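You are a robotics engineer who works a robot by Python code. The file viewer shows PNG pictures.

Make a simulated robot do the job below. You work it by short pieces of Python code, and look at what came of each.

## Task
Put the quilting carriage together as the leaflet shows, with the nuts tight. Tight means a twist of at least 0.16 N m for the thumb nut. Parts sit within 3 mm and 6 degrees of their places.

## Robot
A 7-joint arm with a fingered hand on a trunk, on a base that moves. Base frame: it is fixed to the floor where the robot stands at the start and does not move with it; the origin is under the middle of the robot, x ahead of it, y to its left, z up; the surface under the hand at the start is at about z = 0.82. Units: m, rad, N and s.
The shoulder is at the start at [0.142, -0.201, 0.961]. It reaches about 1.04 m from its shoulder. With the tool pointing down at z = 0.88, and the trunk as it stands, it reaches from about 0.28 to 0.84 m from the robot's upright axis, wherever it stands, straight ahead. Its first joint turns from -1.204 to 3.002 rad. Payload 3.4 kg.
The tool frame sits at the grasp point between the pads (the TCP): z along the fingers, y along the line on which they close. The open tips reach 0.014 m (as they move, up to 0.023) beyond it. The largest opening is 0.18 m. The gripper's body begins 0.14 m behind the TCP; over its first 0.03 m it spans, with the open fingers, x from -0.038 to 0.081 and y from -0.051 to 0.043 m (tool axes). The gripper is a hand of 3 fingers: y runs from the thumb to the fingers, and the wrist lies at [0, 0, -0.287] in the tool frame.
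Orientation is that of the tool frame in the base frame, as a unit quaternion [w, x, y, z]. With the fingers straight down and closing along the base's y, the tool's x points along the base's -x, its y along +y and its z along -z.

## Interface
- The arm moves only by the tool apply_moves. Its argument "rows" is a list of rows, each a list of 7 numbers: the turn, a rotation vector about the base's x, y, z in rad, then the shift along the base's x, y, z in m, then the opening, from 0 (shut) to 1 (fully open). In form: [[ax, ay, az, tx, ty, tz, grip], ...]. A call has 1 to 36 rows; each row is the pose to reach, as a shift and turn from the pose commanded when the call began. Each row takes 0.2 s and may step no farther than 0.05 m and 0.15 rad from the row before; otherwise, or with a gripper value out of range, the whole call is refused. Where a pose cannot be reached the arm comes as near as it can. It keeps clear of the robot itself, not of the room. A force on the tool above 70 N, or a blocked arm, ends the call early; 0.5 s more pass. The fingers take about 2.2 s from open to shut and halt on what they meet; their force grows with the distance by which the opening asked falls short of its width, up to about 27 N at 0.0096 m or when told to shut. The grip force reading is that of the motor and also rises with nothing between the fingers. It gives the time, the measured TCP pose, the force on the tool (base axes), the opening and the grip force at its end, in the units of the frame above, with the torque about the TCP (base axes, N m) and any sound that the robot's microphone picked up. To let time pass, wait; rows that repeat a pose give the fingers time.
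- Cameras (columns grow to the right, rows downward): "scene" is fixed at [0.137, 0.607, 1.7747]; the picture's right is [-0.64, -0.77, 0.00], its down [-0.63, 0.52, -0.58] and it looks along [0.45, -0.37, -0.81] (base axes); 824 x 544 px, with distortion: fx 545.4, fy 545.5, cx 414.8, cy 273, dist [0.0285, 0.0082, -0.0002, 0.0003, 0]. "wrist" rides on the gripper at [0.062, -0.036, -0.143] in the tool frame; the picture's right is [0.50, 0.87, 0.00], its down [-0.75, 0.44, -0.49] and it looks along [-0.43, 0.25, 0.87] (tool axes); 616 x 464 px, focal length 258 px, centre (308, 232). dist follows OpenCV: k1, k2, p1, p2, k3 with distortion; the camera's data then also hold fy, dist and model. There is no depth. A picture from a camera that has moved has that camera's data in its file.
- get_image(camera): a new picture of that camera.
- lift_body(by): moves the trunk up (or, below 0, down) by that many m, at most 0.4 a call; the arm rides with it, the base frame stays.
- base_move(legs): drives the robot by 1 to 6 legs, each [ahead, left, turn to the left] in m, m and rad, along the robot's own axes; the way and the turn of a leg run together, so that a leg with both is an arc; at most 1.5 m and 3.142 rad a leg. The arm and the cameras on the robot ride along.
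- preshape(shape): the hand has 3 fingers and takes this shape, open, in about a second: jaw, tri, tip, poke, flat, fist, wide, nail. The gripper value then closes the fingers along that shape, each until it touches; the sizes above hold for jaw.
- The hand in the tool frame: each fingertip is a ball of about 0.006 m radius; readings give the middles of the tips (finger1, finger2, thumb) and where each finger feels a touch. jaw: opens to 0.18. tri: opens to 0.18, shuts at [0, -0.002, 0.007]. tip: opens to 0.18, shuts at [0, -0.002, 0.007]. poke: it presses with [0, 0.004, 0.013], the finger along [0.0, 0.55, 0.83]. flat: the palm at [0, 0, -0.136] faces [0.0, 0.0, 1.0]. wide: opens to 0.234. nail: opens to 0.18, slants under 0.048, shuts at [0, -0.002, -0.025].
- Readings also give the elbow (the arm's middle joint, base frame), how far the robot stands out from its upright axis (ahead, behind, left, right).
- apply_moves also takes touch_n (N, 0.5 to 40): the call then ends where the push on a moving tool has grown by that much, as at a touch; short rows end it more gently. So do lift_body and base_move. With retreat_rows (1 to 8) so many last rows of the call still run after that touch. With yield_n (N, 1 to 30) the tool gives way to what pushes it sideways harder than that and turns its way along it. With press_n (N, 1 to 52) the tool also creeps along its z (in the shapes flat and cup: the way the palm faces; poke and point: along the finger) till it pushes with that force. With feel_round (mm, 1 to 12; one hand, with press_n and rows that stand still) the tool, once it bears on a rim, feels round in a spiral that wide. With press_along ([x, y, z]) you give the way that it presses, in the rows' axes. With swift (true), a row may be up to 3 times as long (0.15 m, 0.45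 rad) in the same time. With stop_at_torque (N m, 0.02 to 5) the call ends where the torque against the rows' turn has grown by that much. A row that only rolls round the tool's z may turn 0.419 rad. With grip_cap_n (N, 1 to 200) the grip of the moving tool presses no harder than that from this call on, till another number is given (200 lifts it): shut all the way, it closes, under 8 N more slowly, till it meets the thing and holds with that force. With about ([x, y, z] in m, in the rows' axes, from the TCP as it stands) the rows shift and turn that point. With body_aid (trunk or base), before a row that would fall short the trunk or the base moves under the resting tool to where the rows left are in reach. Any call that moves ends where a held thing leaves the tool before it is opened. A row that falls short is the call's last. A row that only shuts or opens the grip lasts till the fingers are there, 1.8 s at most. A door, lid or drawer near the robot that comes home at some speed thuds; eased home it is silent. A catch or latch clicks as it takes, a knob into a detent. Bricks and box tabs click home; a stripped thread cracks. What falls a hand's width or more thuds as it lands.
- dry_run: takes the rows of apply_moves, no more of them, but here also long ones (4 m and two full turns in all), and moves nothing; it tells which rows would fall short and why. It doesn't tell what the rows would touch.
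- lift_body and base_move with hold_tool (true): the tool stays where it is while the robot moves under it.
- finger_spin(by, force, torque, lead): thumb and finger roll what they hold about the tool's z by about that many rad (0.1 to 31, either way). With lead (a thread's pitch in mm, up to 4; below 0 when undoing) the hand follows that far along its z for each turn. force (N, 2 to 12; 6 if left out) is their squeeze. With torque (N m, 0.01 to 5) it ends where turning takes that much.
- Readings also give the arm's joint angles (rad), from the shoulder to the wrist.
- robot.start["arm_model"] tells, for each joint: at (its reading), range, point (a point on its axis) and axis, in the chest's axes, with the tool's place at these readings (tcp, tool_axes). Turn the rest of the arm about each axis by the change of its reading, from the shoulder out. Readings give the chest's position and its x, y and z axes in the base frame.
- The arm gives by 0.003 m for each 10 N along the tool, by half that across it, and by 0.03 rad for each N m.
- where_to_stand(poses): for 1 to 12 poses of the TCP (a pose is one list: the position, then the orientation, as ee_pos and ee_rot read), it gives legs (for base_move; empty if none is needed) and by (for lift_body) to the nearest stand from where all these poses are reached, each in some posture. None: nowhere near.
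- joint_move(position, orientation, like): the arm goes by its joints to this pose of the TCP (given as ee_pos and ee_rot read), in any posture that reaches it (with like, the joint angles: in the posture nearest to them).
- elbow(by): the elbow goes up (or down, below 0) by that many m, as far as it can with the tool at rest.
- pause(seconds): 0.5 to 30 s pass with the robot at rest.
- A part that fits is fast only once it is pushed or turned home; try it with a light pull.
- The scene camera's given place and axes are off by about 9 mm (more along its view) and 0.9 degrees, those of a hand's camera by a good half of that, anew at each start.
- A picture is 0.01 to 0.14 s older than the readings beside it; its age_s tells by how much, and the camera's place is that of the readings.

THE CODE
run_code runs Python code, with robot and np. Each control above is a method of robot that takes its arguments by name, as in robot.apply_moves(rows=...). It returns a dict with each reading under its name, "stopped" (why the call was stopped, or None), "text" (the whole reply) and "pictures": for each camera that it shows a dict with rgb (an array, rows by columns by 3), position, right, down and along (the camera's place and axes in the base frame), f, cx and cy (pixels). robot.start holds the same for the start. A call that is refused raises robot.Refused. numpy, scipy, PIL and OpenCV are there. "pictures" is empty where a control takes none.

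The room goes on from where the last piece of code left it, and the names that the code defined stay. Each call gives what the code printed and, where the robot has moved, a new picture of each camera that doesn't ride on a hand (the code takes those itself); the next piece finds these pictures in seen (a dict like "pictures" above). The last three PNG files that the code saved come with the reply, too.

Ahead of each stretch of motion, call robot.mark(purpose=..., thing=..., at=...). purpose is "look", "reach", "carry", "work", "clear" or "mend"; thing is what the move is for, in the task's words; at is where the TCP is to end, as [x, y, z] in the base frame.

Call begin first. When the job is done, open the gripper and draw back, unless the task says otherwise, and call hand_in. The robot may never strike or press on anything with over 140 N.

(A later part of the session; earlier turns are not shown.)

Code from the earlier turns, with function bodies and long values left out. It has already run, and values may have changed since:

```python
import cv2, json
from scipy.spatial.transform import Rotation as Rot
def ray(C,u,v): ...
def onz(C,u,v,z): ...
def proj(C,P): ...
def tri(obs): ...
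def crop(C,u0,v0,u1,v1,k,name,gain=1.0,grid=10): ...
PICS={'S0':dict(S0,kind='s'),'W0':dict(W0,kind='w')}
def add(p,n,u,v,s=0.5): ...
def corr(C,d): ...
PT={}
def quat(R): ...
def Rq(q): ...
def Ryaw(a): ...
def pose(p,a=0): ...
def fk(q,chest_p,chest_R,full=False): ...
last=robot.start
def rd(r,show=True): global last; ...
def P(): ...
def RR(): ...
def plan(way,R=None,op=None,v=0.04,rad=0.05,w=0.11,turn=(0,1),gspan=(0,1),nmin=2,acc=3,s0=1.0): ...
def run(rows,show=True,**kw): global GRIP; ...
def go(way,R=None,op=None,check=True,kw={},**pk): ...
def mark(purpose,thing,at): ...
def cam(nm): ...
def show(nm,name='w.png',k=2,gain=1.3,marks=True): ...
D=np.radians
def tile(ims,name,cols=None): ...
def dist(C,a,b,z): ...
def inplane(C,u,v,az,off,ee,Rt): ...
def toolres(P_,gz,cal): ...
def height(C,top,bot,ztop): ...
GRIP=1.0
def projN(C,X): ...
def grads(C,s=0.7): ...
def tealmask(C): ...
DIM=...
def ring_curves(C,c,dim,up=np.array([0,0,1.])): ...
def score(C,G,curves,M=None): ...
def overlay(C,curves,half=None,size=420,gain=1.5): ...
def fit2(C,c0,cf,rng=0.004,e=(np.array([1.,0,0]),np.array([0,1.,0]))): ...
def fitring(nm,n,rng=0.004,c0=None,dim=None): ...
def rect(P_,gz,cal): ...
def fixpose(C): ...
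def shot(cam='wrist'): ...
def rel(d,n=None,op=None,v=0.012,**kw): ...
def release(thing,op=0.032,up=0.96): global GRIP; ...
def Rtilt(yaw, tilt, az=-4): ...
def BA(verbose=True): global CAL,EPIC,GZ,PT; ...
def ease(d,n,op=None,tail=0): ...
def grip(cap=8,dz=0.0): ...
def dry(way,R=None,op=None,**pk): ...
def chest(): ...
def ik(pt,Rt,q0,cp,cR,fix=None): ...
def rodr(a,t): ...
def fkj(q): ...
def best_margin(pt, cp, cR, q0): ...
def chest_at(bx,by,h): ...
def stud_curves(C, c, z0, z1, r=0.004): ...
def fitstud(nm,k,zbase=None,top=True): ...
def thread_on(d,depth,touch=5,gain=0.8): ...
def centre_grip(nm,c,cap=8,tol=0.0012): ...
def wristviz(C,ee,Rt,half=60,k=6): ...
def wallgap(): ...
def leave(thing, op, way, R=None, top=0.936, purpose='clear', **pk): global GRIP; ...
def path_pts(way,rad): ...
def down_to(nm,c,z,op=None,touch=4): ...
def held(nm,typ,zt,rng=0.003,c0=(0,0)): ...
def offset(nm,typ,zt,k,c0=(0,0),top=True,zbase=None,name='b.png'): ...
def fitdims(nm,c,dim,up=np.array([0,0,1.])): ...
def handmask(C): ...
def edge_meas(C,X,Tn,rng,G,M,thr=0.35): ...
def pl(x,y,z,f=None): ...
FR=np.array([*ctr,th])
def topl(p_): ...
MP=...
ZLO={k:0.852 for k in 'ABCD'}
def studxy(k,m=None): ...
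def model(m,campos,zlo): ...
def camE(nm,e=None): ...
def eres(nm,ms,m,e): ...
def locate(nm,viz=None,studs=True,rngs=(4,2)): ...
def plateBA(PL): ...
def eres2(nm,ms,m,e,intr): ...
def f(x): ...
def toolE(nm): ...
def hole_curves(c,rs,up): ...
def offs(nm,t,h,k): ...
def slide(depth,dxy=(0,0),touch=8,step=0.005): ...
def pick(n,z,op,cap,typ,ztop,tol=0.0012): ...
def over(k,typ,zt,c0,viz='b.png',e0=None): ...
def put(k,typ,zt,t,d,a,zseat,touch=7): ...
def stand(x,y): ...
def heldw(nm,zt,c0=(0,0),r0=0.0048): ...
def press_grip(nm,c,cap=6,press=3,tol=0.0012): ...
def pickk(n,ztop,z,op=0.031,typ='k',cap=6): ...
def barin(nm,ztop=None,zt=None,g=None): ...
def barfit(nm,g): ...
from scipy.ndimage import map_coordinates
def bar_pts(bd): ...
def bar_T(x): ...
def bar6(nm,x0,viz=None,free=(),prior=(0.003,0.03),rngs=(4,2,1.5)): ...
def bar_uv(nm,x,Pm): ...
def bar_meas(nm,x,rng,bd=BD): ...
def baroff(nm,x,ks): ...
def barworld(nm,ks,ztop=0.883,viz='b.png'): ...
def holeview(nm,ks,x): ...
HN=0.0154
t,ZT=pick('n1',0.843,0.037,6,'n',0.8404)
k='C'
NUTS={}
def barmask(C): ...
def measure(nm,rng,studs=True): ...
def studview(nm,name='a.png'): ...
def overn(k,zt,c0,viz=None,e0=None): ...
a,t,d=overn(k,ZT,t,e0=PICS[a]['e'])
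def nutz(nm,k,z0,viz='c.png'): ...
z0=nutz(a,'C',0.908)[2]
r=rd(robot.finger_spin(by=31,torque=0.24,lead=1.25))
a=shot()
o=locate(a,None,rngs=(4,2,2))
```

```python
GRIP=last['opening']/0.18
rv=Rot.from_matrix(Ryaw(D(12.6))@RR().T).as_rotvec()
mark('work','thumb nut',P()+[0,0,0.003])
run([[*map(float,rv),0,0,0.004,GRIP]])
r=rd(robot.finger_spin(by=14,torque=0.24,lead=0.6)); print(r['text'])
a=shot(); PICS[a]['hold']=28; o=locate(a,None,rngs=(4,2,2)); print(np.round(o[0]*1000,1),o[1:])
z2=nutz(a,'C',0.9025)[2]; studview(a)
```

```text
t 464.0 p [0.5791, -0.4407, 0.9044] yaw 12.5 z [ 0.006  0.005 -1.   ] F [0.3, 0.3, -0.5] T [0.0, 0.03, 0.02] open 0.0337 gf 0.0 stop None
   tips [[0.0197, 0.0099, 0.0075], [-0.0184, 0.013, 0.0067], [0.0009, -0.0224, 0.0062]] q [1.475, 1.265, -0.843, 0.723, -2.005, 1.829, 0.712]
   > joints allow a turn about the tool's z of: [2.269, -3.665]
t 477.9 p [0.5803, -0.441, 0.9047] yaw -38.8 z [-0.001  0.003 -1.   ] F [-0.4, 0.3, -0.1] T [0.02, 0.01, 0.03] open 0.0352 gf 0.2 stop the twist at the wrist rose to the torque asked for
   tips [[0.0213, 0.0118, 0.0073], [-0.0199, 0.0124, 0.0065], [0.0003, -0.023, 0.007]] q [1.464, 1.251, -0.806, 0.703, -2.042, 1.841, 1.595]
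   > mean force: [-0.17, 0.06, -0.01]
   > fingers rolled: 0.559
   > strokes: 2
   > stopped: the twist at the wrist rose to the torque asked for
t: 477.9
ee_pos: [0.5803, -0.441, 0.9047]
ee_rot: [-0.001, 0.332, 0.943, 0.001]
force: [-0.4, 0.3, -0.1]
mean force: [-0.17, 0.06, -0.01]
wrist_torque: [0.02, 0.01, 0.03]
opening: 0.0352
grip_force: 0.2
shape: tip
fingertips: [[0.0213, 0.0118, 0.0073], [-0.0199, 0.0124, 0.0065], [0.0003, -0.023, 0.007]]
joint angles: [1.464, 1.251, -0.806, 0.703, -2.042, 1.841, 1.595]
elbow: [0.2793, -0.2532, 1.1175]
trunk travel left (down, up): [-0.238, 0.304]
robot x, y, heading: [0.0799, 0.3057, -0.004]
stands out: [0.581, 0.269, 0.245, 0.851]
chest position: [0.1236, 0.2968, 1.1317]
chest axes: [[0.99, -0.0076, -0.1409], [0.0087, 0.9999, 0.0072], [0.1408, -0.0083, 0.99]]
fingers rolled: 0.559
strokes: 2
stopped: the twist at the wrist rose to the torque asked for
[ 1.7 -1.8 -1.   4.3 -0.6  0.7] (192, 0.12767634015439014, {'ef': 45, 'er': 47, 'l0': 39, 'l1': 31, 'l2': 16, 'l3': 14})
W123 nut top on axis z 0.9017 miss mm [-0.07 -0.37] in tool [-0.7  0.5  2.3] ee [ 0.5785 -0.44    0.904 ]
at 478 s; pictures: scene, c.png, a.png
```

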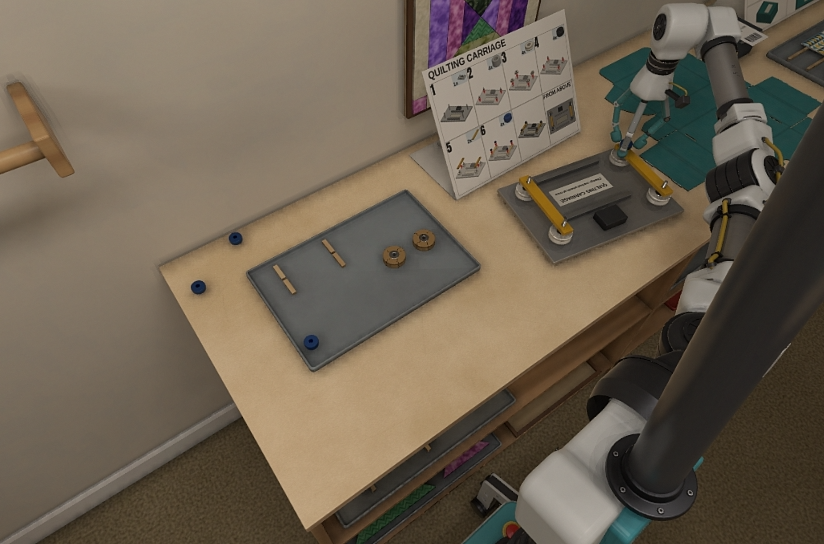

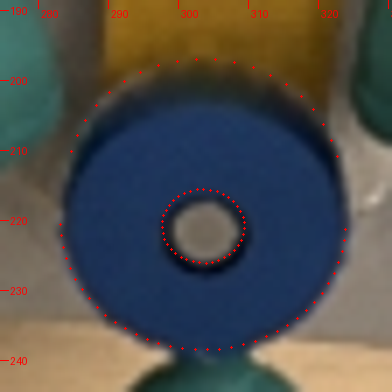

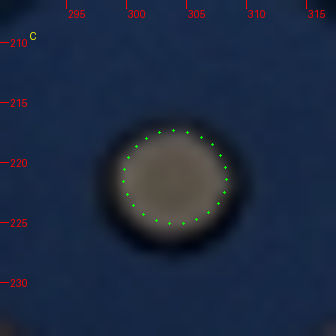

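```python
NUTS['C']=0.9027; GRIP=last['opening']/0.18
def lift_off(up=0.936,op=0.038):
    global GRIP
    p=P(); mark('clear','thumb nut',[p[0],p[1],up]); H=up-p[2]; g=op/0.18
    if abs(op-last['opening'])<0.003: g=GRIP
    return run([[0,0,0,0,0,float(H*u),g] for u in (0.2,0.6,1.0)])
lift_off(0.934,0.039)
a=shot(); o=locate(a,None,rngs=(4,2,2)); crop(PICS[a],264,160,344,240,10,'c.png',1.6,5)
Rn=Ryaw(D(-4.3)); n=PT['n4']
way=[[0.585,-0.33,0.95],[0.62,0.0,0.95],[n[0]-0.003,n[1]-0.05,0.905],[n[0],n[1],0.872]]
pk=dict(rad=[0.05,0.15,0.04],turn=(0.05,0.9),v=0.047)
print(dry(way,Rn,**pk))
mark('reach','thumb nut',[n[0],n[1],0.843])
go(way,Rn,**pk)
a=shot(); show(a,'w.png',marks=False)
c,uv,I=fitring(a,'n4',0.005); I.save('a.png')
```

```text
t 478.9 p [0.5804, -0.4423, 0.9334] yaw -38.8 z [-0.001  0.004 -1.   ] F [-0.4, -0.9, -0.3] T [0.01, -0.02, -0.03] open 0.0395 gf 0.0 stop None
   tips [[0.0228, 0.0132, 0.0072], [-0.0215, 0.0129, 0.0077], [0.0001, -0.0262, 0.0073]] q [1.559, 1.232, -0.813, 0.675, -2.105, 1.895, 1.573]
   > joints allow a turn about the tool's z of: [1.396, -4.538]
(21, 'every row is in reach')
t 484.3 p [0.6441, 0.4206, 0.8691] yaw -4.4 z [-0.002 -0.004 -1.   ] F [-0.7, 0.0, -0.1] T [0.02, 0.01, -0.01] open 0.0401 gf 0.1 stop None
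   tips [[0.0228, 0.0132, 0.0072], [-0.0215, 0.0129, 0.0077], [0.0001, -0.0262, 0.0073]] q [1.669, 0.119, -1.431, 1.272, -1.651, 1.691, 2.782]
   > joints allow a turn about the tool's z of: [0.175, -5.76]
W125 n4 [0.6468 0.4209 0.8404] d [0.9 0.9] px [304.1 205.4]
at 484 s; pictures: scene, c.png, w.png, a.png
```

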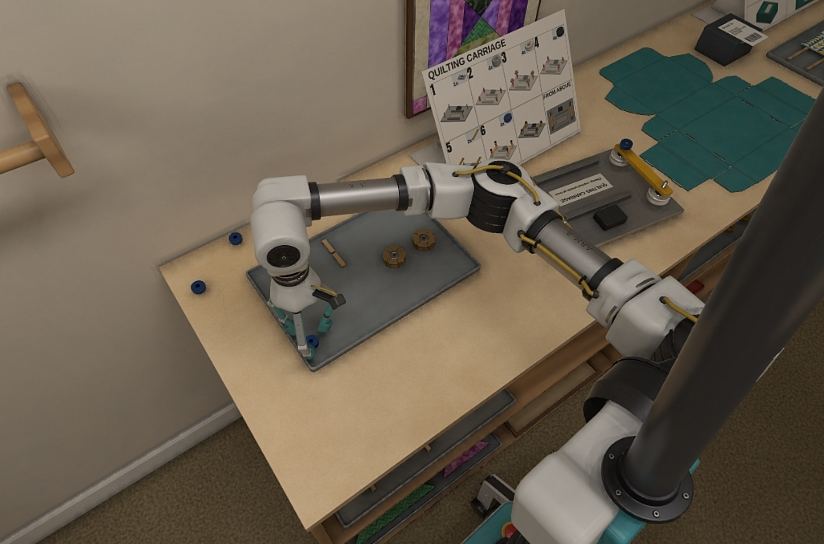

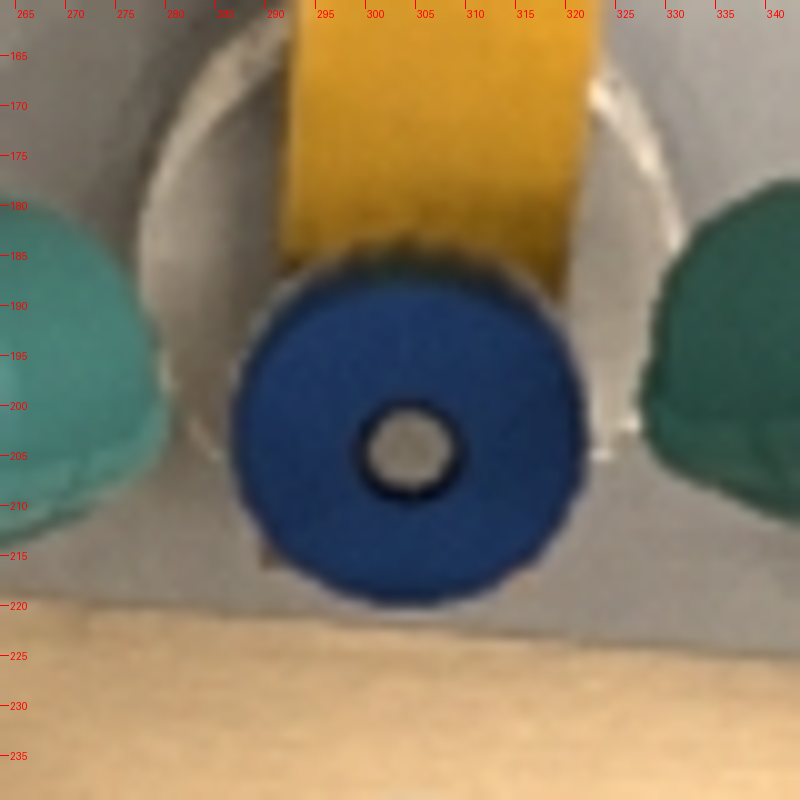

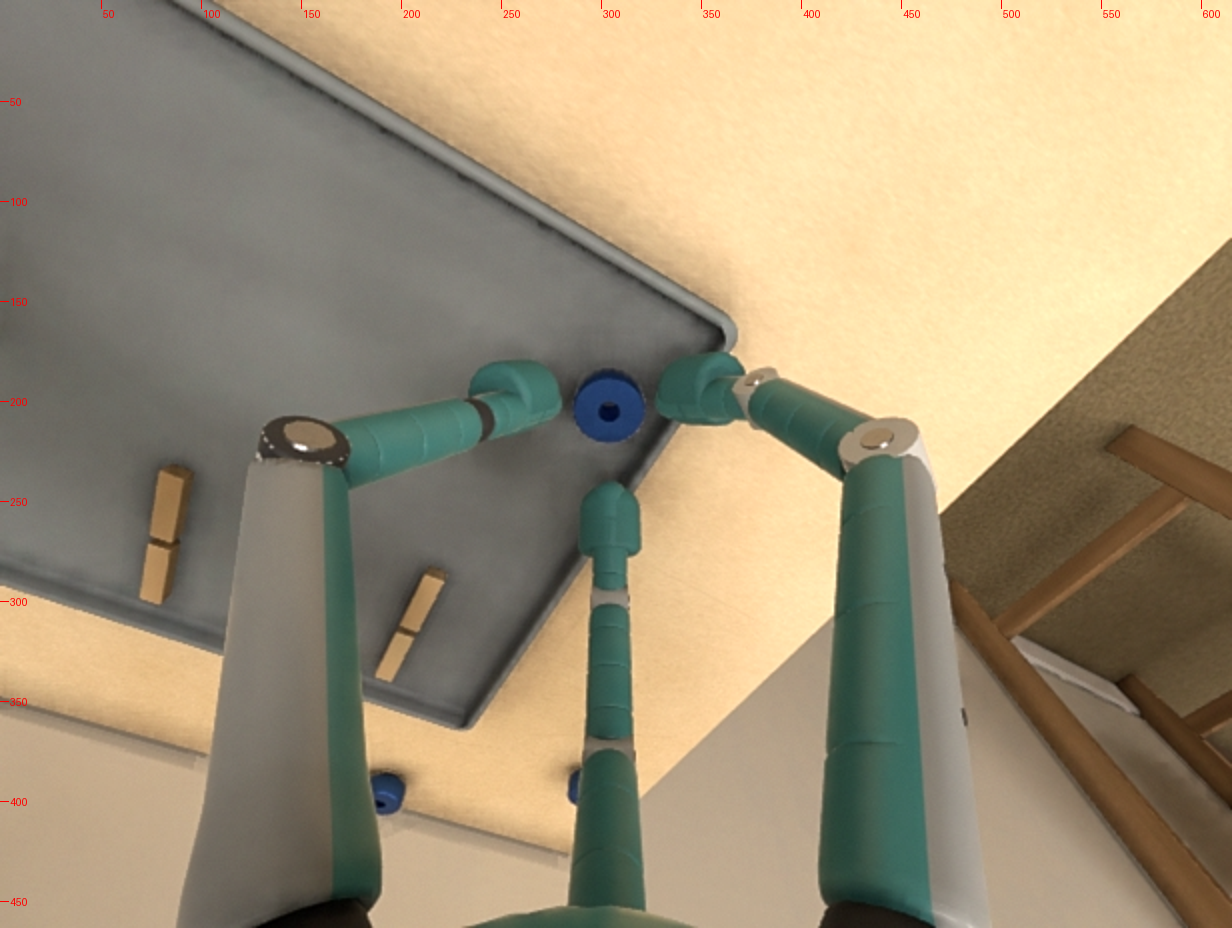

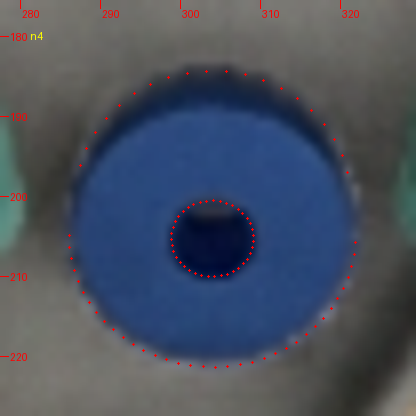

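```python
t,ZT=pick('n4',0.8438,0.037,6,'n',0.8404); print(ZT)
assert last['opening']>0.02 and last['grip_force']>3
k='D'; S=studxy(k); RT=Ryaw(D(-10)); T=S-(RT@t)[:2]
p=P(); way=[p+[-0.002,-0.004,0.05],[0.56,0.10,0.95],[T[0]+0.02,T[1]+0.08,0.952],[T[0],T[1],0.936]]
pk=dict(rad=[0.025,0.1,0.04],turn=(0.1,0.9),v=0.046)
print(dry(way,RT,**pk))
mark('carry','thumb nut',[T[0],T[1],0.911])
go(way,RT,**pk)
a,t,d=overn(k,ZT,t,viz='b.png')
```

```text
W126 n4 [0.6468 0.4209 0.8404] d [0.9 0.9] px [304.1 205.4]
down by [ 0.     -0.0002 -0.0256]
t 485.8 p [0.6464, 0.4206, 0.8459] yaw -4.4 z [-0.002 -0.004 -1.   ] F [-0.7, -0.6, 0.9] T [0.01, 0.01, 0.01] open 0.0376 gf 0.0 stop None
   tips [[0.0206, 0.0125, 0.007], [-0.0217, 0.013, 0.0069], [-0.0003, -0.0249, 0.0067]] q [1.639, 0.12, -1.449, 1.269, -1.674, 1.66, 2.779]
   > joints allow a turn about the tool's z of: [0.175, -5.76]
W127 n4 [0.6463 0.4211 0.8404] d [-0.5  0.1] px [304.4 217.6]
off centre [ 1.3 -0.4]
t 487.0 p [0.6452, 0.4191, 0.8452] yaw -4.4 z [-0.002 -0.004 -1.   ] F [0.5, 0.5, 0.3] T [0.01, 0.01, 0.03] open 0.0255 gf 4.3 stop None
   tips [[0.0167, 0.0089, 0.0069], [-0.0161, 0.0094, 0.0071], [-0.0005, -0.0186, 0.0069]] q [1.639, 0.122, -1.449, 1.279, -1.674, 1.662, 2.784]
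   > touch: [[0.0126, 0.0059, 0.0075], [-0.0114, 0.0067, 0.0059], [0.0003, -0.0149, 0.0074]]
   > joints allow a turn about the tool's z of: [0.175, -5.76]
W128 held top centre, tool [-0.96  0.47  5.28] px [303.4 219.3]
0.005276622941151388
(22, 'every row is in reach')
t 492.0 p [0.4415, -0.4046, 0.9365] yaw -9.6 z [ 0.004  0.004 -1.   ] F [-0.7, 0.1, -1.3] T [-0.06, -0.01, 0.0] open 0.0259 gf 4.3 stop None
   tips [[0.0159, 0.0077, 0.0072], [-0.0161, 0.0094, 0.0071], [-0.0005, -0.0186, 0.0069]] q [1.63, 1.71, -1.218, 1.283, -1.639, 1.826, 1.297]
   > touch: [[0.0119, 0.0061, 0.007], [-0.0131, 0.0067, 0.0073], [-0.001, -0.0154, 0.0065]]
   > joints allow a turn about the tool's z of: [1.571, -4.189]
[ 0.6 -3.  -2.5 -3.8  0.6  0.4] (114, 0.11888644841998491, {'ef': 40, 'el': 7, 'l0': 31, 'l1': 21, 'l2': 15})
W129 held top centre, tool [-1.86  0.56  5.28] px [302.9 220.3]
W129 stud D offset mm [  2.04  -0.47 -13.99] tool z [ 0.0073  0.005  -1.    ]
at 492 s; pictures: scene, b.png, c.png, a.png
```

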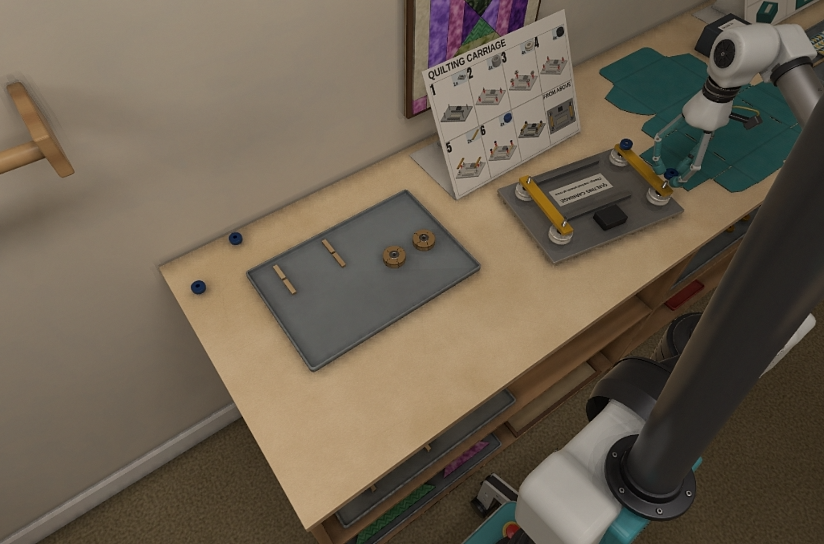

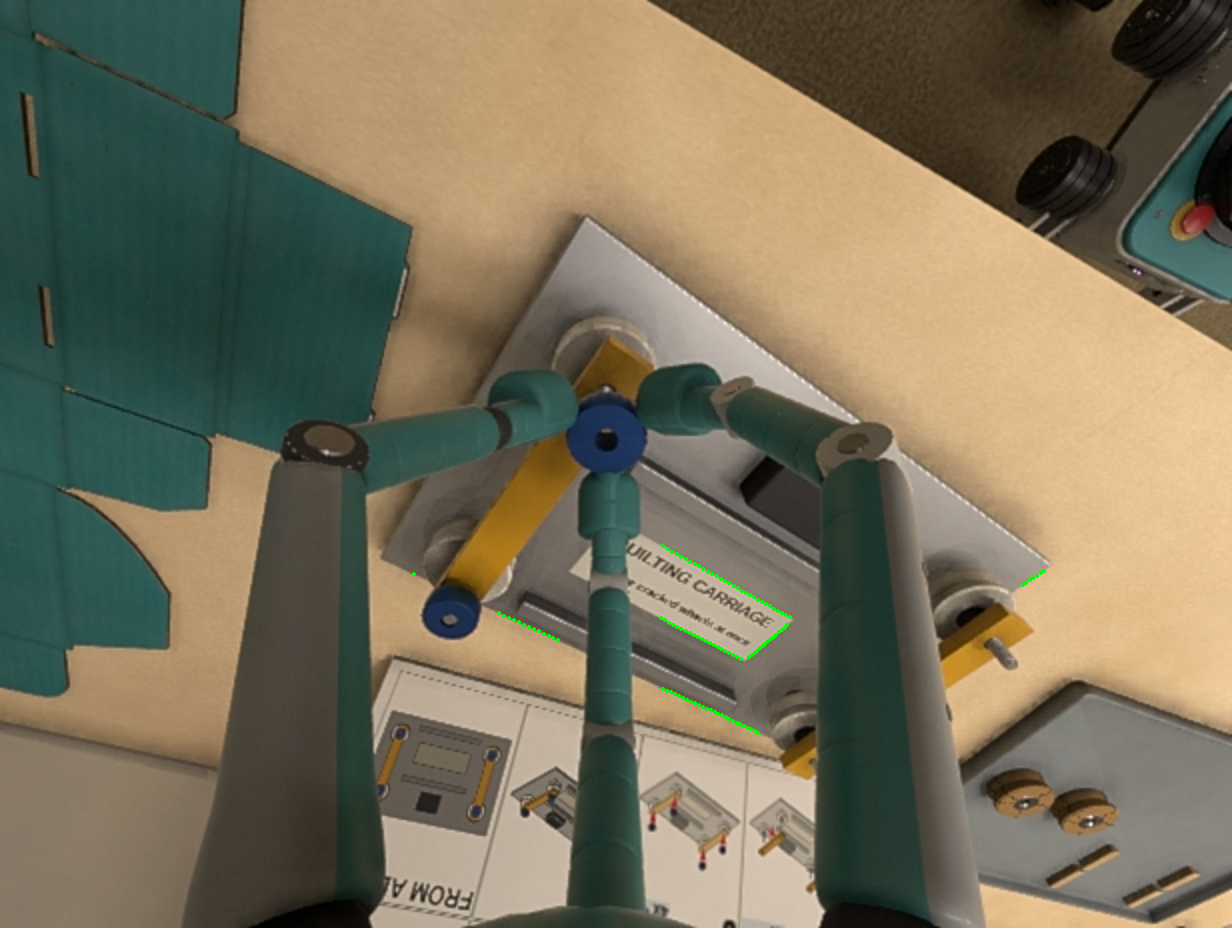

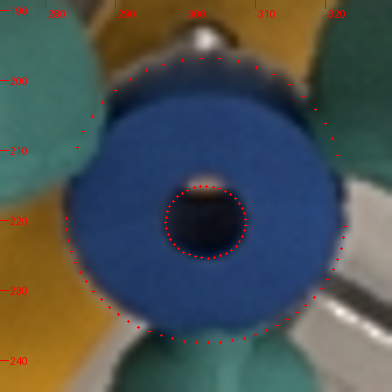

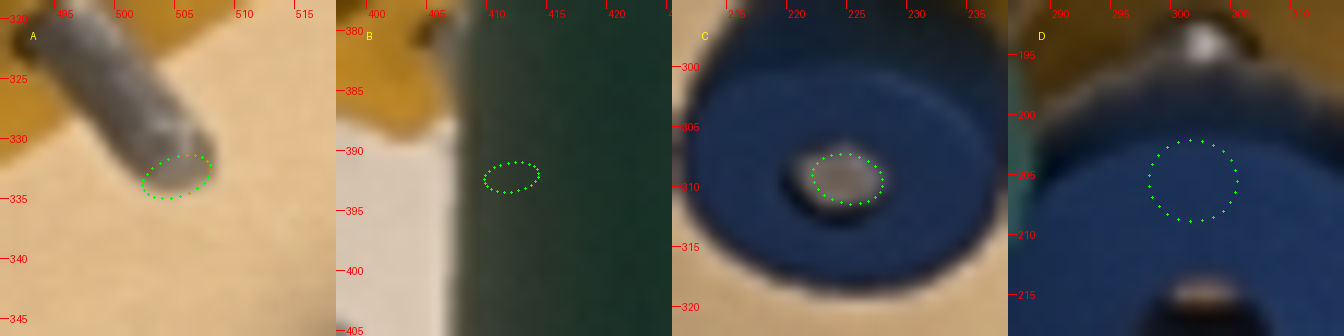

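```python
_model=model
MP['tb']=0.006
def model(m,campos,zlo):
    out=_model(m,campos,zlo); f=(m['cx'],m['cy'],m['th']); u=np.linspace(-1,1,90); ex=pl(1.,0.,0.,(0,0,m['th'])); ey=pl(0.,1.,0.,(0,0,m['th']))
    out['enb']=(pl(m['en'],u*0.173,m['zp']-m['tb'],f),ey); out['erb']=(pl(u*0.114,m['er'],m['zp']-m['tb'],f),ex); out['elb']=(pl(u*0.114,m['el'],m['zp']-m['tb'],f),ex)
    return out
USEB=False
def measure(nm,rng,studs=True):
    C=camE(nm); P0=PICS[nm]
    if 'G' not in P0: P0['G']=grads(P0,0.8)
    if 'GY' not in P0:
        im=P0['rgb'].astype(float); Y=cv2.GaussianBlur((im[...,0]-im[...,2])/(im.sum(2)+30)*4,(0,0),0.8); gy,gx=np.gradient(Y); P0['GY']=([gx*3,gx*0,gx*0],[gy*3,gy*0,gy*0])
    M=handmask(P0); M2=M|barmask(C); P0.setdefault('zlo',dict(ZLO)); P0.setdefault('nuts',dict(NUTS)); mod=model(MP,C['position'],P0['zlo']); ms={}
    FR[:]=MP['cx'],MP['cy'],MP['th']; cpl=topl(C['position'])
    out={'er':cpl[1]<MP['er'],'el':cpl[1]>MP['el'],'en':cpl[0]<MP['en'],'ef':cpl[0]>MP['ef']}
    for k,(X,Tn) in mod.items():
        if out.get(k): continue
        bot=k in('enb','erb','elb')
        if bot and not(USEB and out[k[:2]]): continue
        st=k[0] in 'ABCD'
        if st and np.linalg.norm(X[0]-C['position'])>0.42: continue
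        uv,n,ok=edge_meas(C,X,Tn,rng if not st else min(rng,2),P0['GY'] if bot else P0['G'],M if st else M2,0.12 if not st else 0.08)
        if ok.sum()>2: ms[k]=(uv[ok],n[ok],ok)
    return ms
for nm_ in['W118','W119','W120','W121','W122','W123','W124',a]:
    USEB=True; ms=measure(nm_,3); USEB=False; e=PICS[nm_]['e']
    for kk in('erb','enb'):
        if kk in ms:
            rs=[np.median(eres(nm_,{kk:ms[kk]},{**MP,'tb':tb},e)) for tb in(0.002,0.008)]
            print(nm_,kk,ms[kk][2].sum(),np.round(rs,2),'tb',round(0.002+0.006*rs[0]/(rs[0]-rs[1]),4))
tile([crop(PICS[a],270,95,330,155,9,None,1.1,5),crop(PICS['W122'],380,25,440,85,9,None,1.1,5)],'a.png')
```

```text
W118 erb 90 [-1.41 -0.63] tb 0.0129
W119 erb 90 [-1.28 -0.41] tb 0.0108
W120 erb 90 [-0.91  0.03] tb 0.0078
W121 erb 90 [-0.77  0.26] tb 0.0065
W122 erb 80 [-2.32 -1.64] tb 0.0225
W129 erb 40 [-2.15 -2.11] tb 0.3815
W129 enb 35 [1.4  0.82] tb 0.0165
at 492 s; pictures: a.png
```

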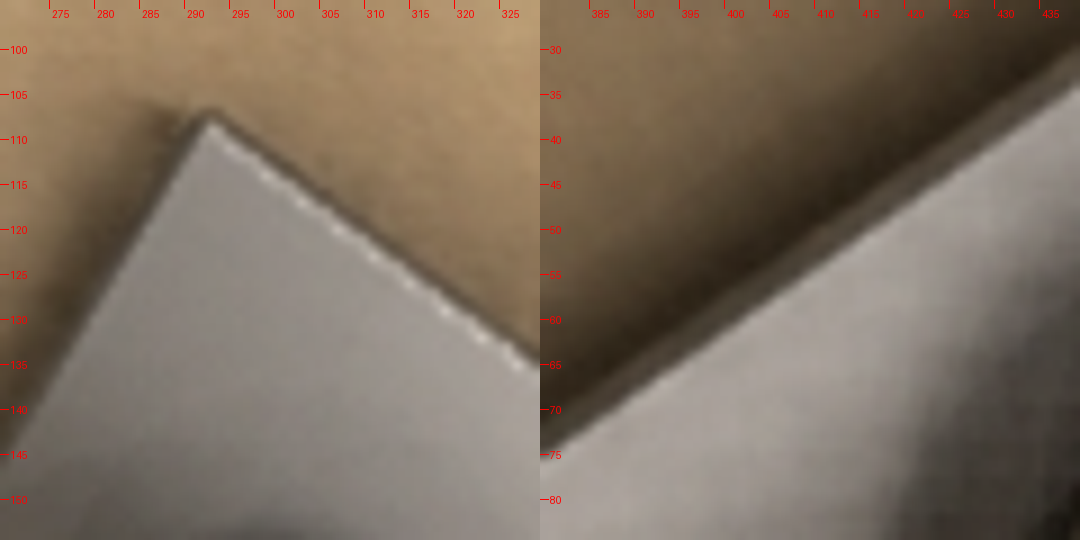

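```python
model=_model
def edge_signed(C,X,Tn,Nin,rng,P0,M):
    uv=projN(C,X); t=projN(C,X+Tn*1e-4)-uv; t/=np.linalg.norm(t,axis=1)[:,None]; n=np.c_[-t[:,1],t[:,0]]
    sg=np.sign(np.sum((projN(C,X+Nin*1e-4)-uv)*n,1)); n=n*sg[:,None]
    if 'L' not in P0: P0['L']=P0['rgb'].astype(float).mean(2)
    ok=((X-C['position'])@C['along']>0.05)&(uv[:,0]>6)&(uv[:,0]<609)&(uv[:,1]>6)&(uv[:,1]<457)
    s=np.arange(-rng-0.5,rng+0.51,0.125); pr=0
    for o in(-2,-1,0,1,2):
        q=uv[:,None,:]+n[:,None,:]*s[None,:,None]+t[:,None,:]*o; pr=pr+map_coordinates(P0['L'],[q[...,1],q[...,0]],order=3,prefilter=False,mode='nearest')/5
    g=pr[:,8:]-pr[:,:-8]; i=g.argmax(1); ok&=(i>1)&(i<g.shape[1]-2)&(g.max(1)>12)
    ok&=map_coordinates(M,[uv[:,1],uv[:,0]],order=0,mode='nearest')==0
    return uv+n*s[4+i][:,None],n,ok
BIAS={'er':0.0,'en':0.0,'el':0.0}
def measure(nm,rng,studs=True):
    C=camE(nm); P0=PICS[nm]
    if 'G' not in P0: P0['G']=grads(P0,0.8)
    M=handmask(P0); M2=M|barmask(C); P0.setdefault('zlo',dict(ZLO)); mod=model(MP,C['position'],P0['zlo']); ms={}
    FR[:]=MP['cx'],MP['cy'],MP['th']; cpl=topl(C['position']); ex=pl(1.,0.,0.,(0,0,MP['th'])); ey=pl(0.,1.,0.,(0,0,MP['th']))
    out={'er':cpl[1]<MP['er'],'el':cpl[1]>MP['el'],'en':cpl[0]<MP['en'],'ef':cpl[0]>MP['ef']}; NI={'er':ey,'el':-ey,'en':ex}
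    for k,(X,Tn) in mod.items():
        st=k[0] in 'ABCD'
        if out.get(k):
            if not USEB or k=='ef': continue
            uv,n,ok=edge_signed(C,X,Tn,NI[k],rng,P0,M2); uv=uv+n*BIAS[k]
        else:
            if st and np.linalg.norm(X[0]-C['position'])>0.42: continue
            uv,n,ok=edge_meas(C,X,Tn,rng if not st else min(rng,2),P0['G'],M if st else M2,0.12 if not st else 0.08)
        if ok.sum()>2: ms[k]=(uv[ok],n[ok],ok)
    return ms
for nm_ in['W107','W108','W112','W118','W119','W120','W121','W122',a]:
    USEB=True; ms=measure(nm_,3); USEB=False; e=PICS[nm_]['e']
    print(nm_,{kk:(int(ms[kk][2].sum()),round(float(np.median(eres(nm_,{kk:ms[kk]},MP,e))),2)) for kk in('er','en') if kk in ms})
USEB=True; e_old=PICS[a]['e'].copy()
o=locate(a,'b.png',rngs=(3,2,2)); print(np.round(o[0]*1000,1),o[1:]); d=offs(a,t,HN,'D'); studview(a)
```

```text
W107 {'en': (24, 0.0)}
W108 {'en': (23, 0.0)}
W112 {'en': (25, 0.0)}
W118 {'er': (75, 0.12), 'en': (76, 0.0)}
W119 {'er': (74, 0.25), 'en': (80, 0.0)}
W120 {'er': (78, 0.12), 'en': (80, 0.0)}
W121 {'er': (76, -0.12), 'en': (79, 0.0)}
W122 {'er': (70, 0.0), 'en': (77, 0.0)}
W129 {'er': (23, 1.0), 'en': (35, 1.12)}
[ 0.5 -2.5 -0.6 -4.4  1.7  0.5] (187, 0.13626933380727724, {'ef': 40, 'en': 37, 'el': 8, 'er': 23, 'l0': 31, 'l1': 21, 'l2': 15})
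W129 stud D offset mm [  0.71  -1.1  -12.66] tool z [ 0.0075  0.0062 -1.    ]
at 492 s; pictures: b.png, a.png
```

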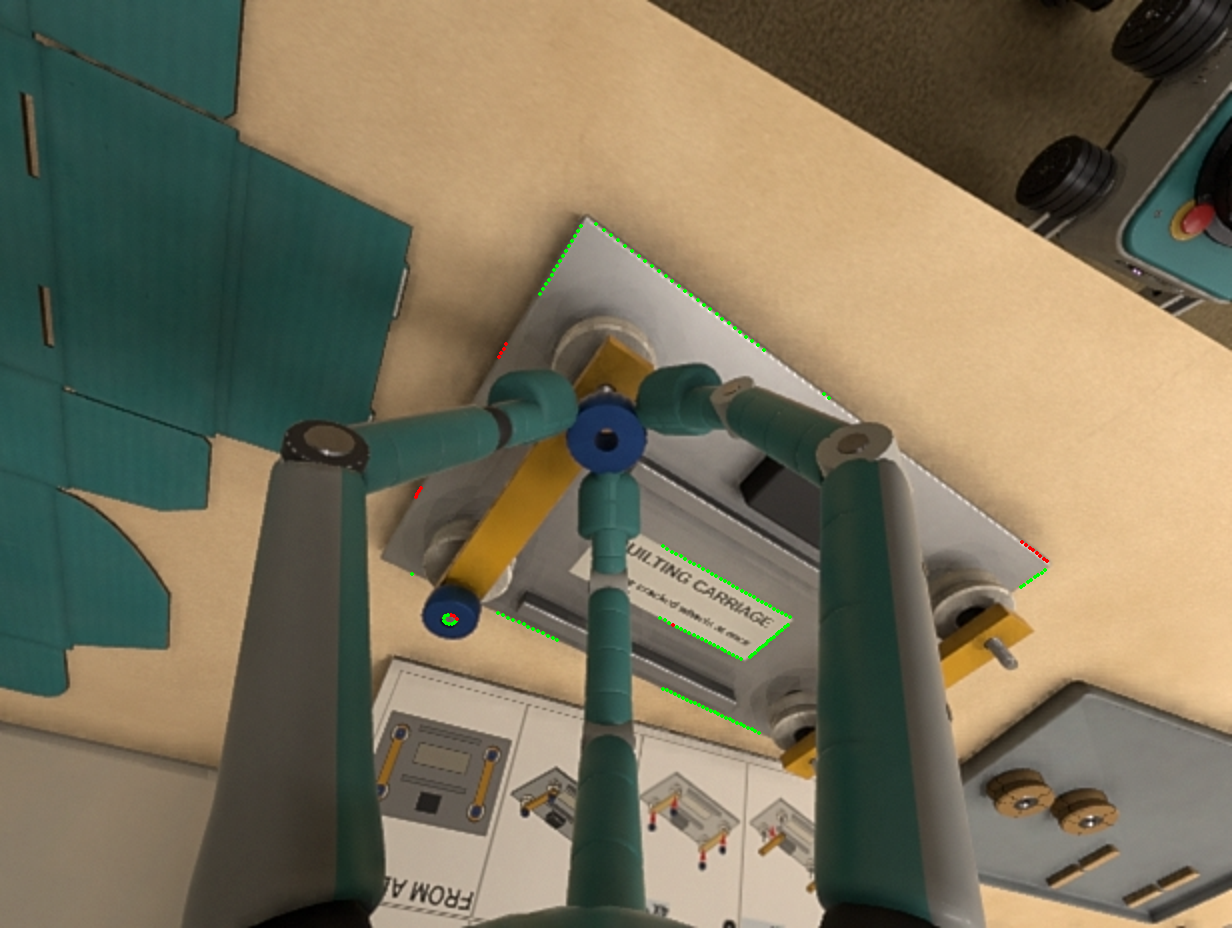

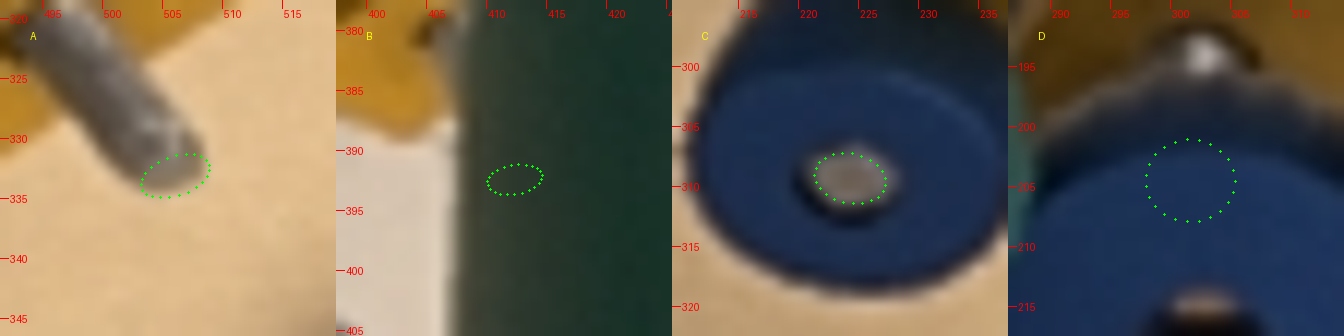

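```python
def put_nut(k,ZT,t,d,a):
    run(ease([d[0]*0.8,d[1]*0.8,d[2]+0.004],2))
    a,t,d=overn(k,ZT,t,e0=PICS[a]['e'])
    if np.linalg.norm(d[:2])>0.002: print('too far off; not lowered'); return a,t,d
    dx,dy=float(d[0]*0.8),float(d[1]*0.8); dep=-d[2]+0.0125
    zs=list(np.arange(0.001,-d[2]+0.003,0.002))+[dep-0.006,dep-0.003,dep]
    run([[0,0,0,dx,dy,float(-z),GRIP] for z in zs],touch_n=3)
    return overn(k,ZT,t,e0=PICS[a]['e'])
a,t,d=put_nut(k,ZT,t,d,a)
```

```text
t 493.7 p [0.4413, -0.4053, 0.9291] yaw -9.8 z [ 0.006 -0.001 -1.   ] F [-0.4, -0.4, -0.1] T [0.02, 0.01, 0.02] open 0.0258 gf 3.5 stop None
   tips [[0.0159, 0.0077, 0.0072], [-0.0161, 0.0094, 0.0071], [-0.0005, -0.0186, 0.0069]] q [1.618, 1.716, -1.23, 1.286, -1.63, 1.801, 1.297]
   > touch: [[0.0122, 0.0059, 0.0065], [-0.0127, 0.0072, 0.0063], [-0.0009, -0.0151, 0.0067]]
   > joints allow a turn about the tool's z of: [1.571, -4.189]
[ 0.3 -2.3 -1.2 -1.7  2.3 -1.3] (196, 0.24649380954945246, {'ef': 41, 'en': 38, 'el': 8, 'er': 25, 'l0': 30, 'l1': 21, 'l2': 13})
W130 held top centre, tool [-1.91  0.39  5.28] px [302.7 220.3]
W130 stud D offset mm [ 0.34  0.46 -4.91] tool z [ 0.0066  0.0028 -1.    ]
t 495.2 p [0.4418, -0.4054, 0.9229] yaw -9.8 z [ 0.006 -0.001 -1.   ] F [-1.1, 2.0, 1.1] T [0.01, 0.0, 0.02] open 0.0257 gf 5.2 stop stopped in row 5: the force on the tool changed by as much as was asked; the commanded pose now lies on the row's line, as far along as the tool got
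   tips [[0.0155, 0.0086, 0.0075], [-0.0161, 0.0094, 0.0071], [-0.0005, -0.0186, 0.0069]] q [1.607, 1.719, -1.237, 1.29, -1.621, 1.785, 1.3]
   > touch: [[0.0125, 0.0067, 0.0075], [-0.0133, 0.0074, 0.0072], [-0.0016, -0.0141, 0.008]]
   > joints allow a turn about the tool's z of: [1.571, -4.189]
   > stopped in row 5: the force on the tool changed by as much as was asked; the commanded pose now lies on the row's line, as far along as the tool got
[ 1.5 -0.9 -0.7 -2.7  1.8 -0.6] (208, 0.23332241935453402, {'ef': 40, 'en': 38, 'el': 8, 'er': 38, 'l0': 30, 'l1': 21, 'l2': 13})
W131 held top centre, tool [-1.73  0.92  5.28] px [303.4 220.4]
W131 stud D offset mm [ 0.04 -1.9  -0.23] tool z [ 0.0078  0.0033 -1.    ]
at 495 s; pictures: scene, c.png, a.png
```

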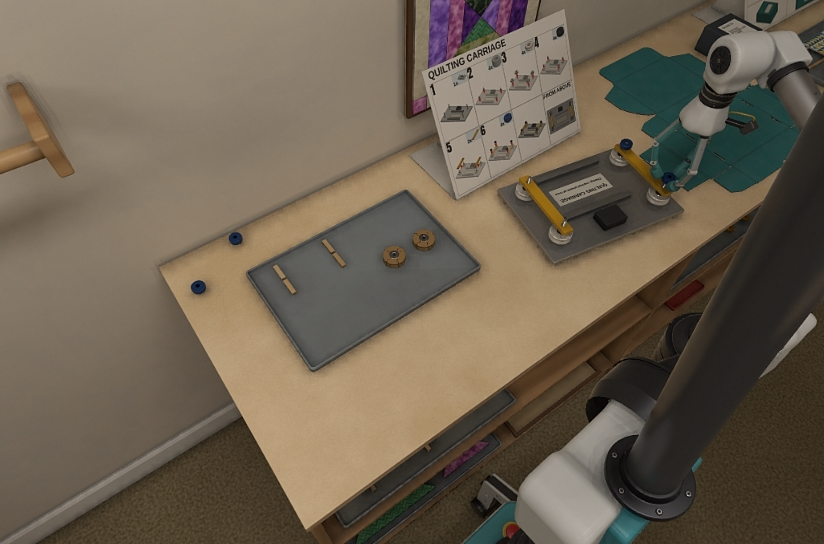

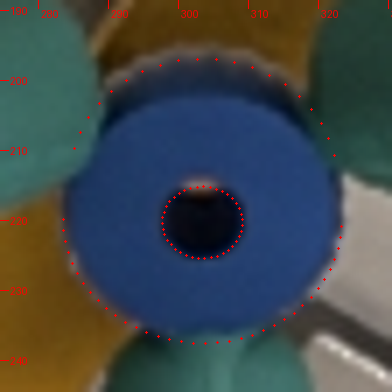

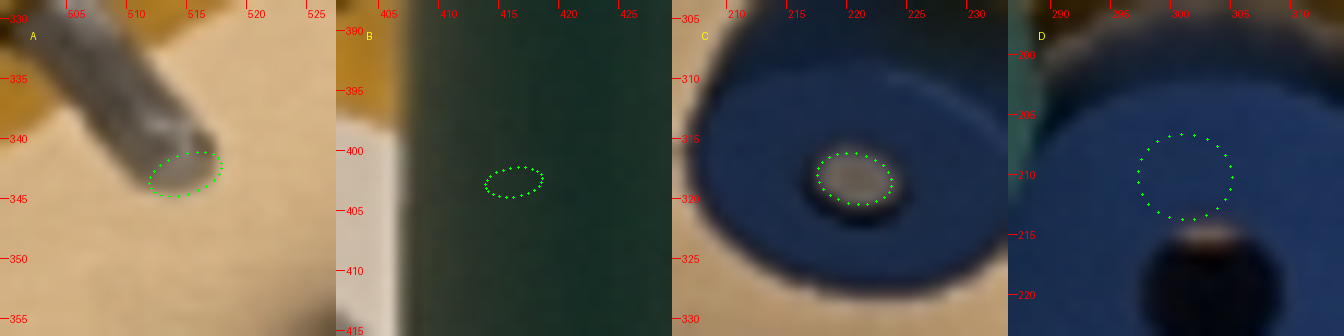

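```python
for nm_,tt_ in [('W129',[-0.00186,0.00056,ZT]),('W130',[-0.00191,0.00039,ZT]),('W131',t)]:
    for ub in(False,True):
        USEB=ub; PICS[nm_]['e']=np.zeros(6); o=locate(nm_,'b.png' if ub else 'w.png',rngs=(4,2,2)); print(ub,np.round(o[0]*1000,1),o[1:]); offs(nm_,np.array(tt_),HN,'D')
USEB=False
print(rd(robot.pause(seconds=0.5),False)['mean force'] if False else '')
tile([crop(PICS[n_],270,150,335,215,8,None,1.5,5) for n_ in('W129','W130','W131')],'a.png')
```

```text
False [ 1.3 -2.7 -2.2 -3.6 -0.6  0.6] (126, 0.11919441792012751, {'ef': 40, 'el': 7, 'l0': 31, 'l1': 21, 'l2': 15})
W129 stud D offset mm [  1.85  -1.03 -13.84] tool z [ 0.0074  0.004  -1.    ]
True [ 0.4 -2.5 -0.6 -4.5  1.8  0.5] (187, 0.1360367581062867, {'ef': 40, 'en': 37, 'el': 8, 'er': 23, 'l0': 31, 'l1': 21, 'l2': 15})
W129 stud D offset mm [  0.71  -1.1  -12.65] tool z [ 0.0075  0.0063 -1.    ]
False [ 2.2 -2.3 -2.8 -0.2 -2.6  0.1] (131, 0.12131661622519276, {'ef': 40, 'el': 8, 'l0': 30, 'l1': 21, 'l2': 13})
W130 stud D offset mm [ 1.66 -0.07 -6.15] tool z [ 0.0064 -0.0011 -1.    ]
True [ 0.3 -2.3 -1.3 -1.6  2.3 -1.4] (196, 0.2426593395511007, {'ef': 41, 'en': 38, 'el': 8, 'er': 25, 'l0': 30, 'l1': 21, 'l2': 13})
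W130 stud D offset mm [ 0.35  0.49 -4.94] tool z [ 0.0065  0.0028 -1.    ]
False [ 3.6 -0.9 -2.5 -0.6 -4.   1.4] (130, 0.11010000006866254, {'ef': 40, 'el': 8, 'l0': 29, 'l1': 21, 'l2': 13})
W131 stud D offset mm [ 1.55 -2.37 -1.71] tool z [ 0.0072 -0.0013 -1.    ]
True [ 1.5 -1.  -0.7 -2.8  1.8 -0.6] (208, 0.24026879228525222, {'ef': 40, 'en': 38, 'el': 8, 'er': 38, 'l0': 30, 'l1': 21, 'l2': 13})
W131 stud D offset mm [ 0.05 -1.89 -0.22] tool z [ 0.0078  0.0033 -1.    ]
at 495 s; pictures: w.png, b.png, a.png
```

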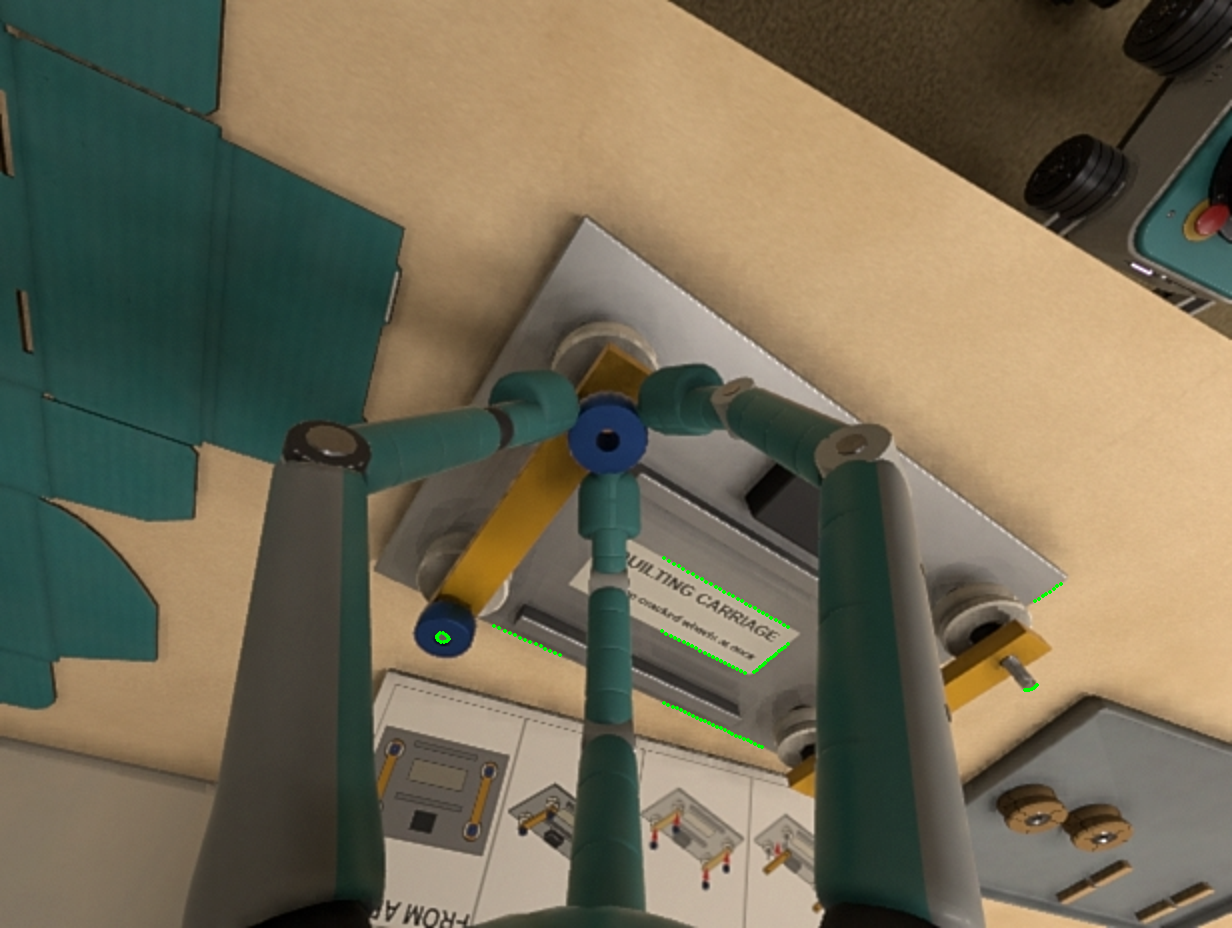

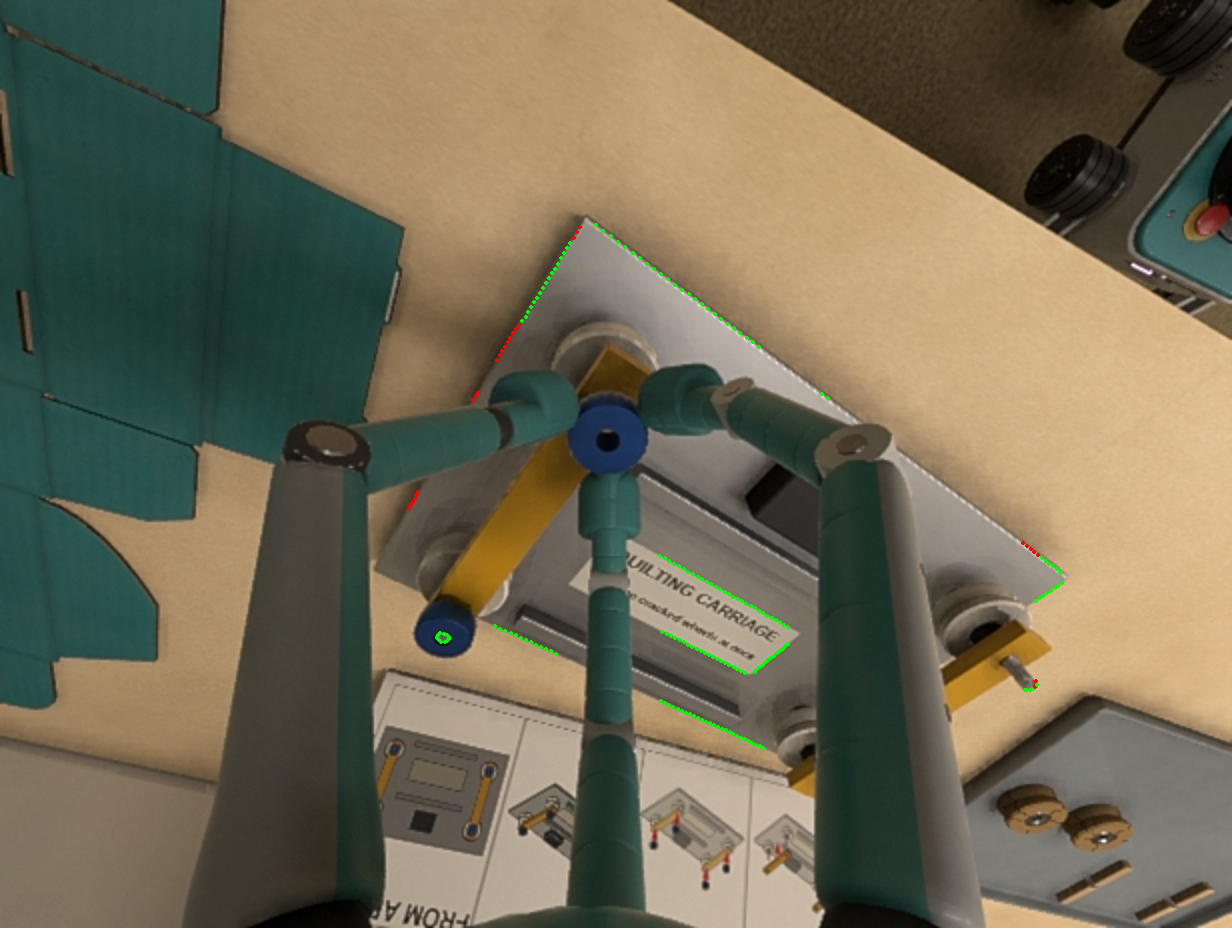

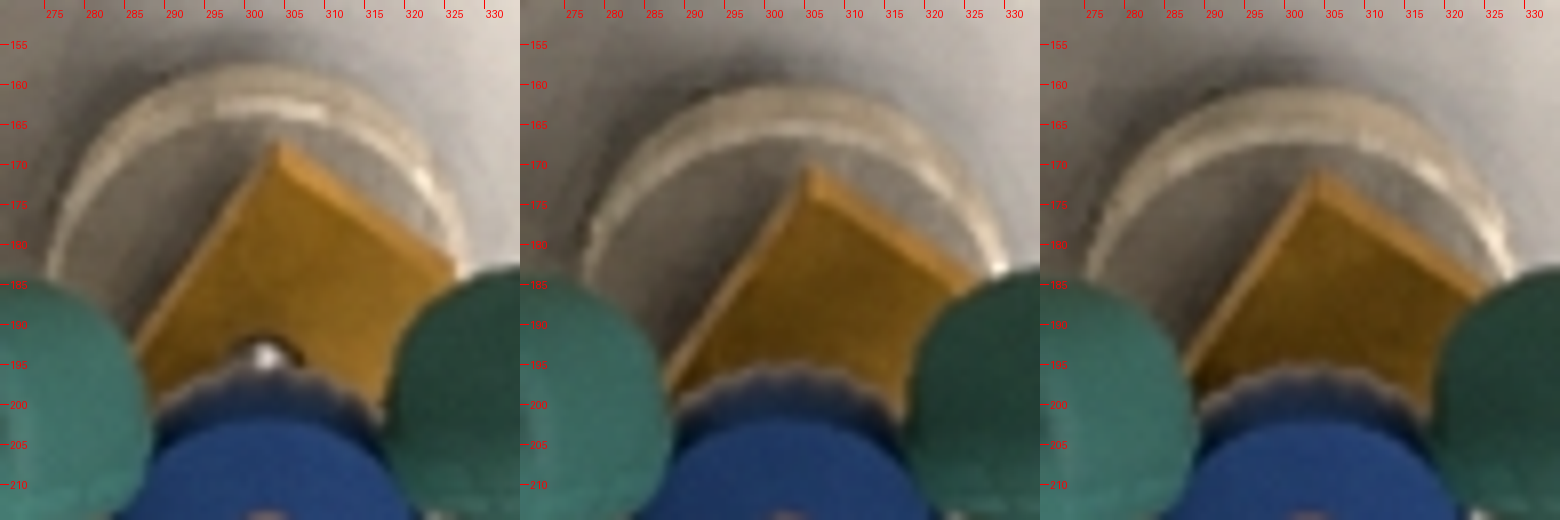

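```python
USEB=True
mark('mend','thumb nut',P()+[0,-0.0015,-0.010])
run([[0,0,0,0.0002,-0.0007,0.002,GRIP]])
a,t,d=overn(k,ZT,t,e0=PICS['W131']['e'])
```

```text
t 496.0 p [0.4434, -0.4047, 0.9264] yaw -9.8 z [ 0.006 -0.001 -1.   ] F [-0.5, -1.2, 0.0] T [0.02, 0.02, 0.0] open 0.0257 gf 4.7 stop None
   tips [[0.0155, 0.0086, 0.0075], [-0.0161, 0.0094, 0.0071], [-0.0005, -0.0186, 0.0069]] q [1.607, 1.717, -1.232, 1.288, -1.625, 1.792, 1.3]
   > touch: [[0.0121, 0.0058, 0.007], [-0.0132, 0.0072, 0.0062], [-0.0009, -0.0151, 0.007]]
   > joints allow a turn about the tool's z of: [1.571, -4.189]
[ 0.9 -0.7 -0.6 -1.   0.3  0.6] (189, 0.23636348677276114, {'ef': 40, 'en': 39, 'el': 8, 'er': 18, 'l0': 30, 'l1': 21, 'l2': 13})
W132 held top centre, tool [-1.8   0.72  5.28] px [303.1 220.3]
W132 stud D offset mm [-0.1  -0.71 -1.98] tool z [ 0.0063  0.0032 -1.    ]
at 496 s; pictures: scene, c.png, a.png
```

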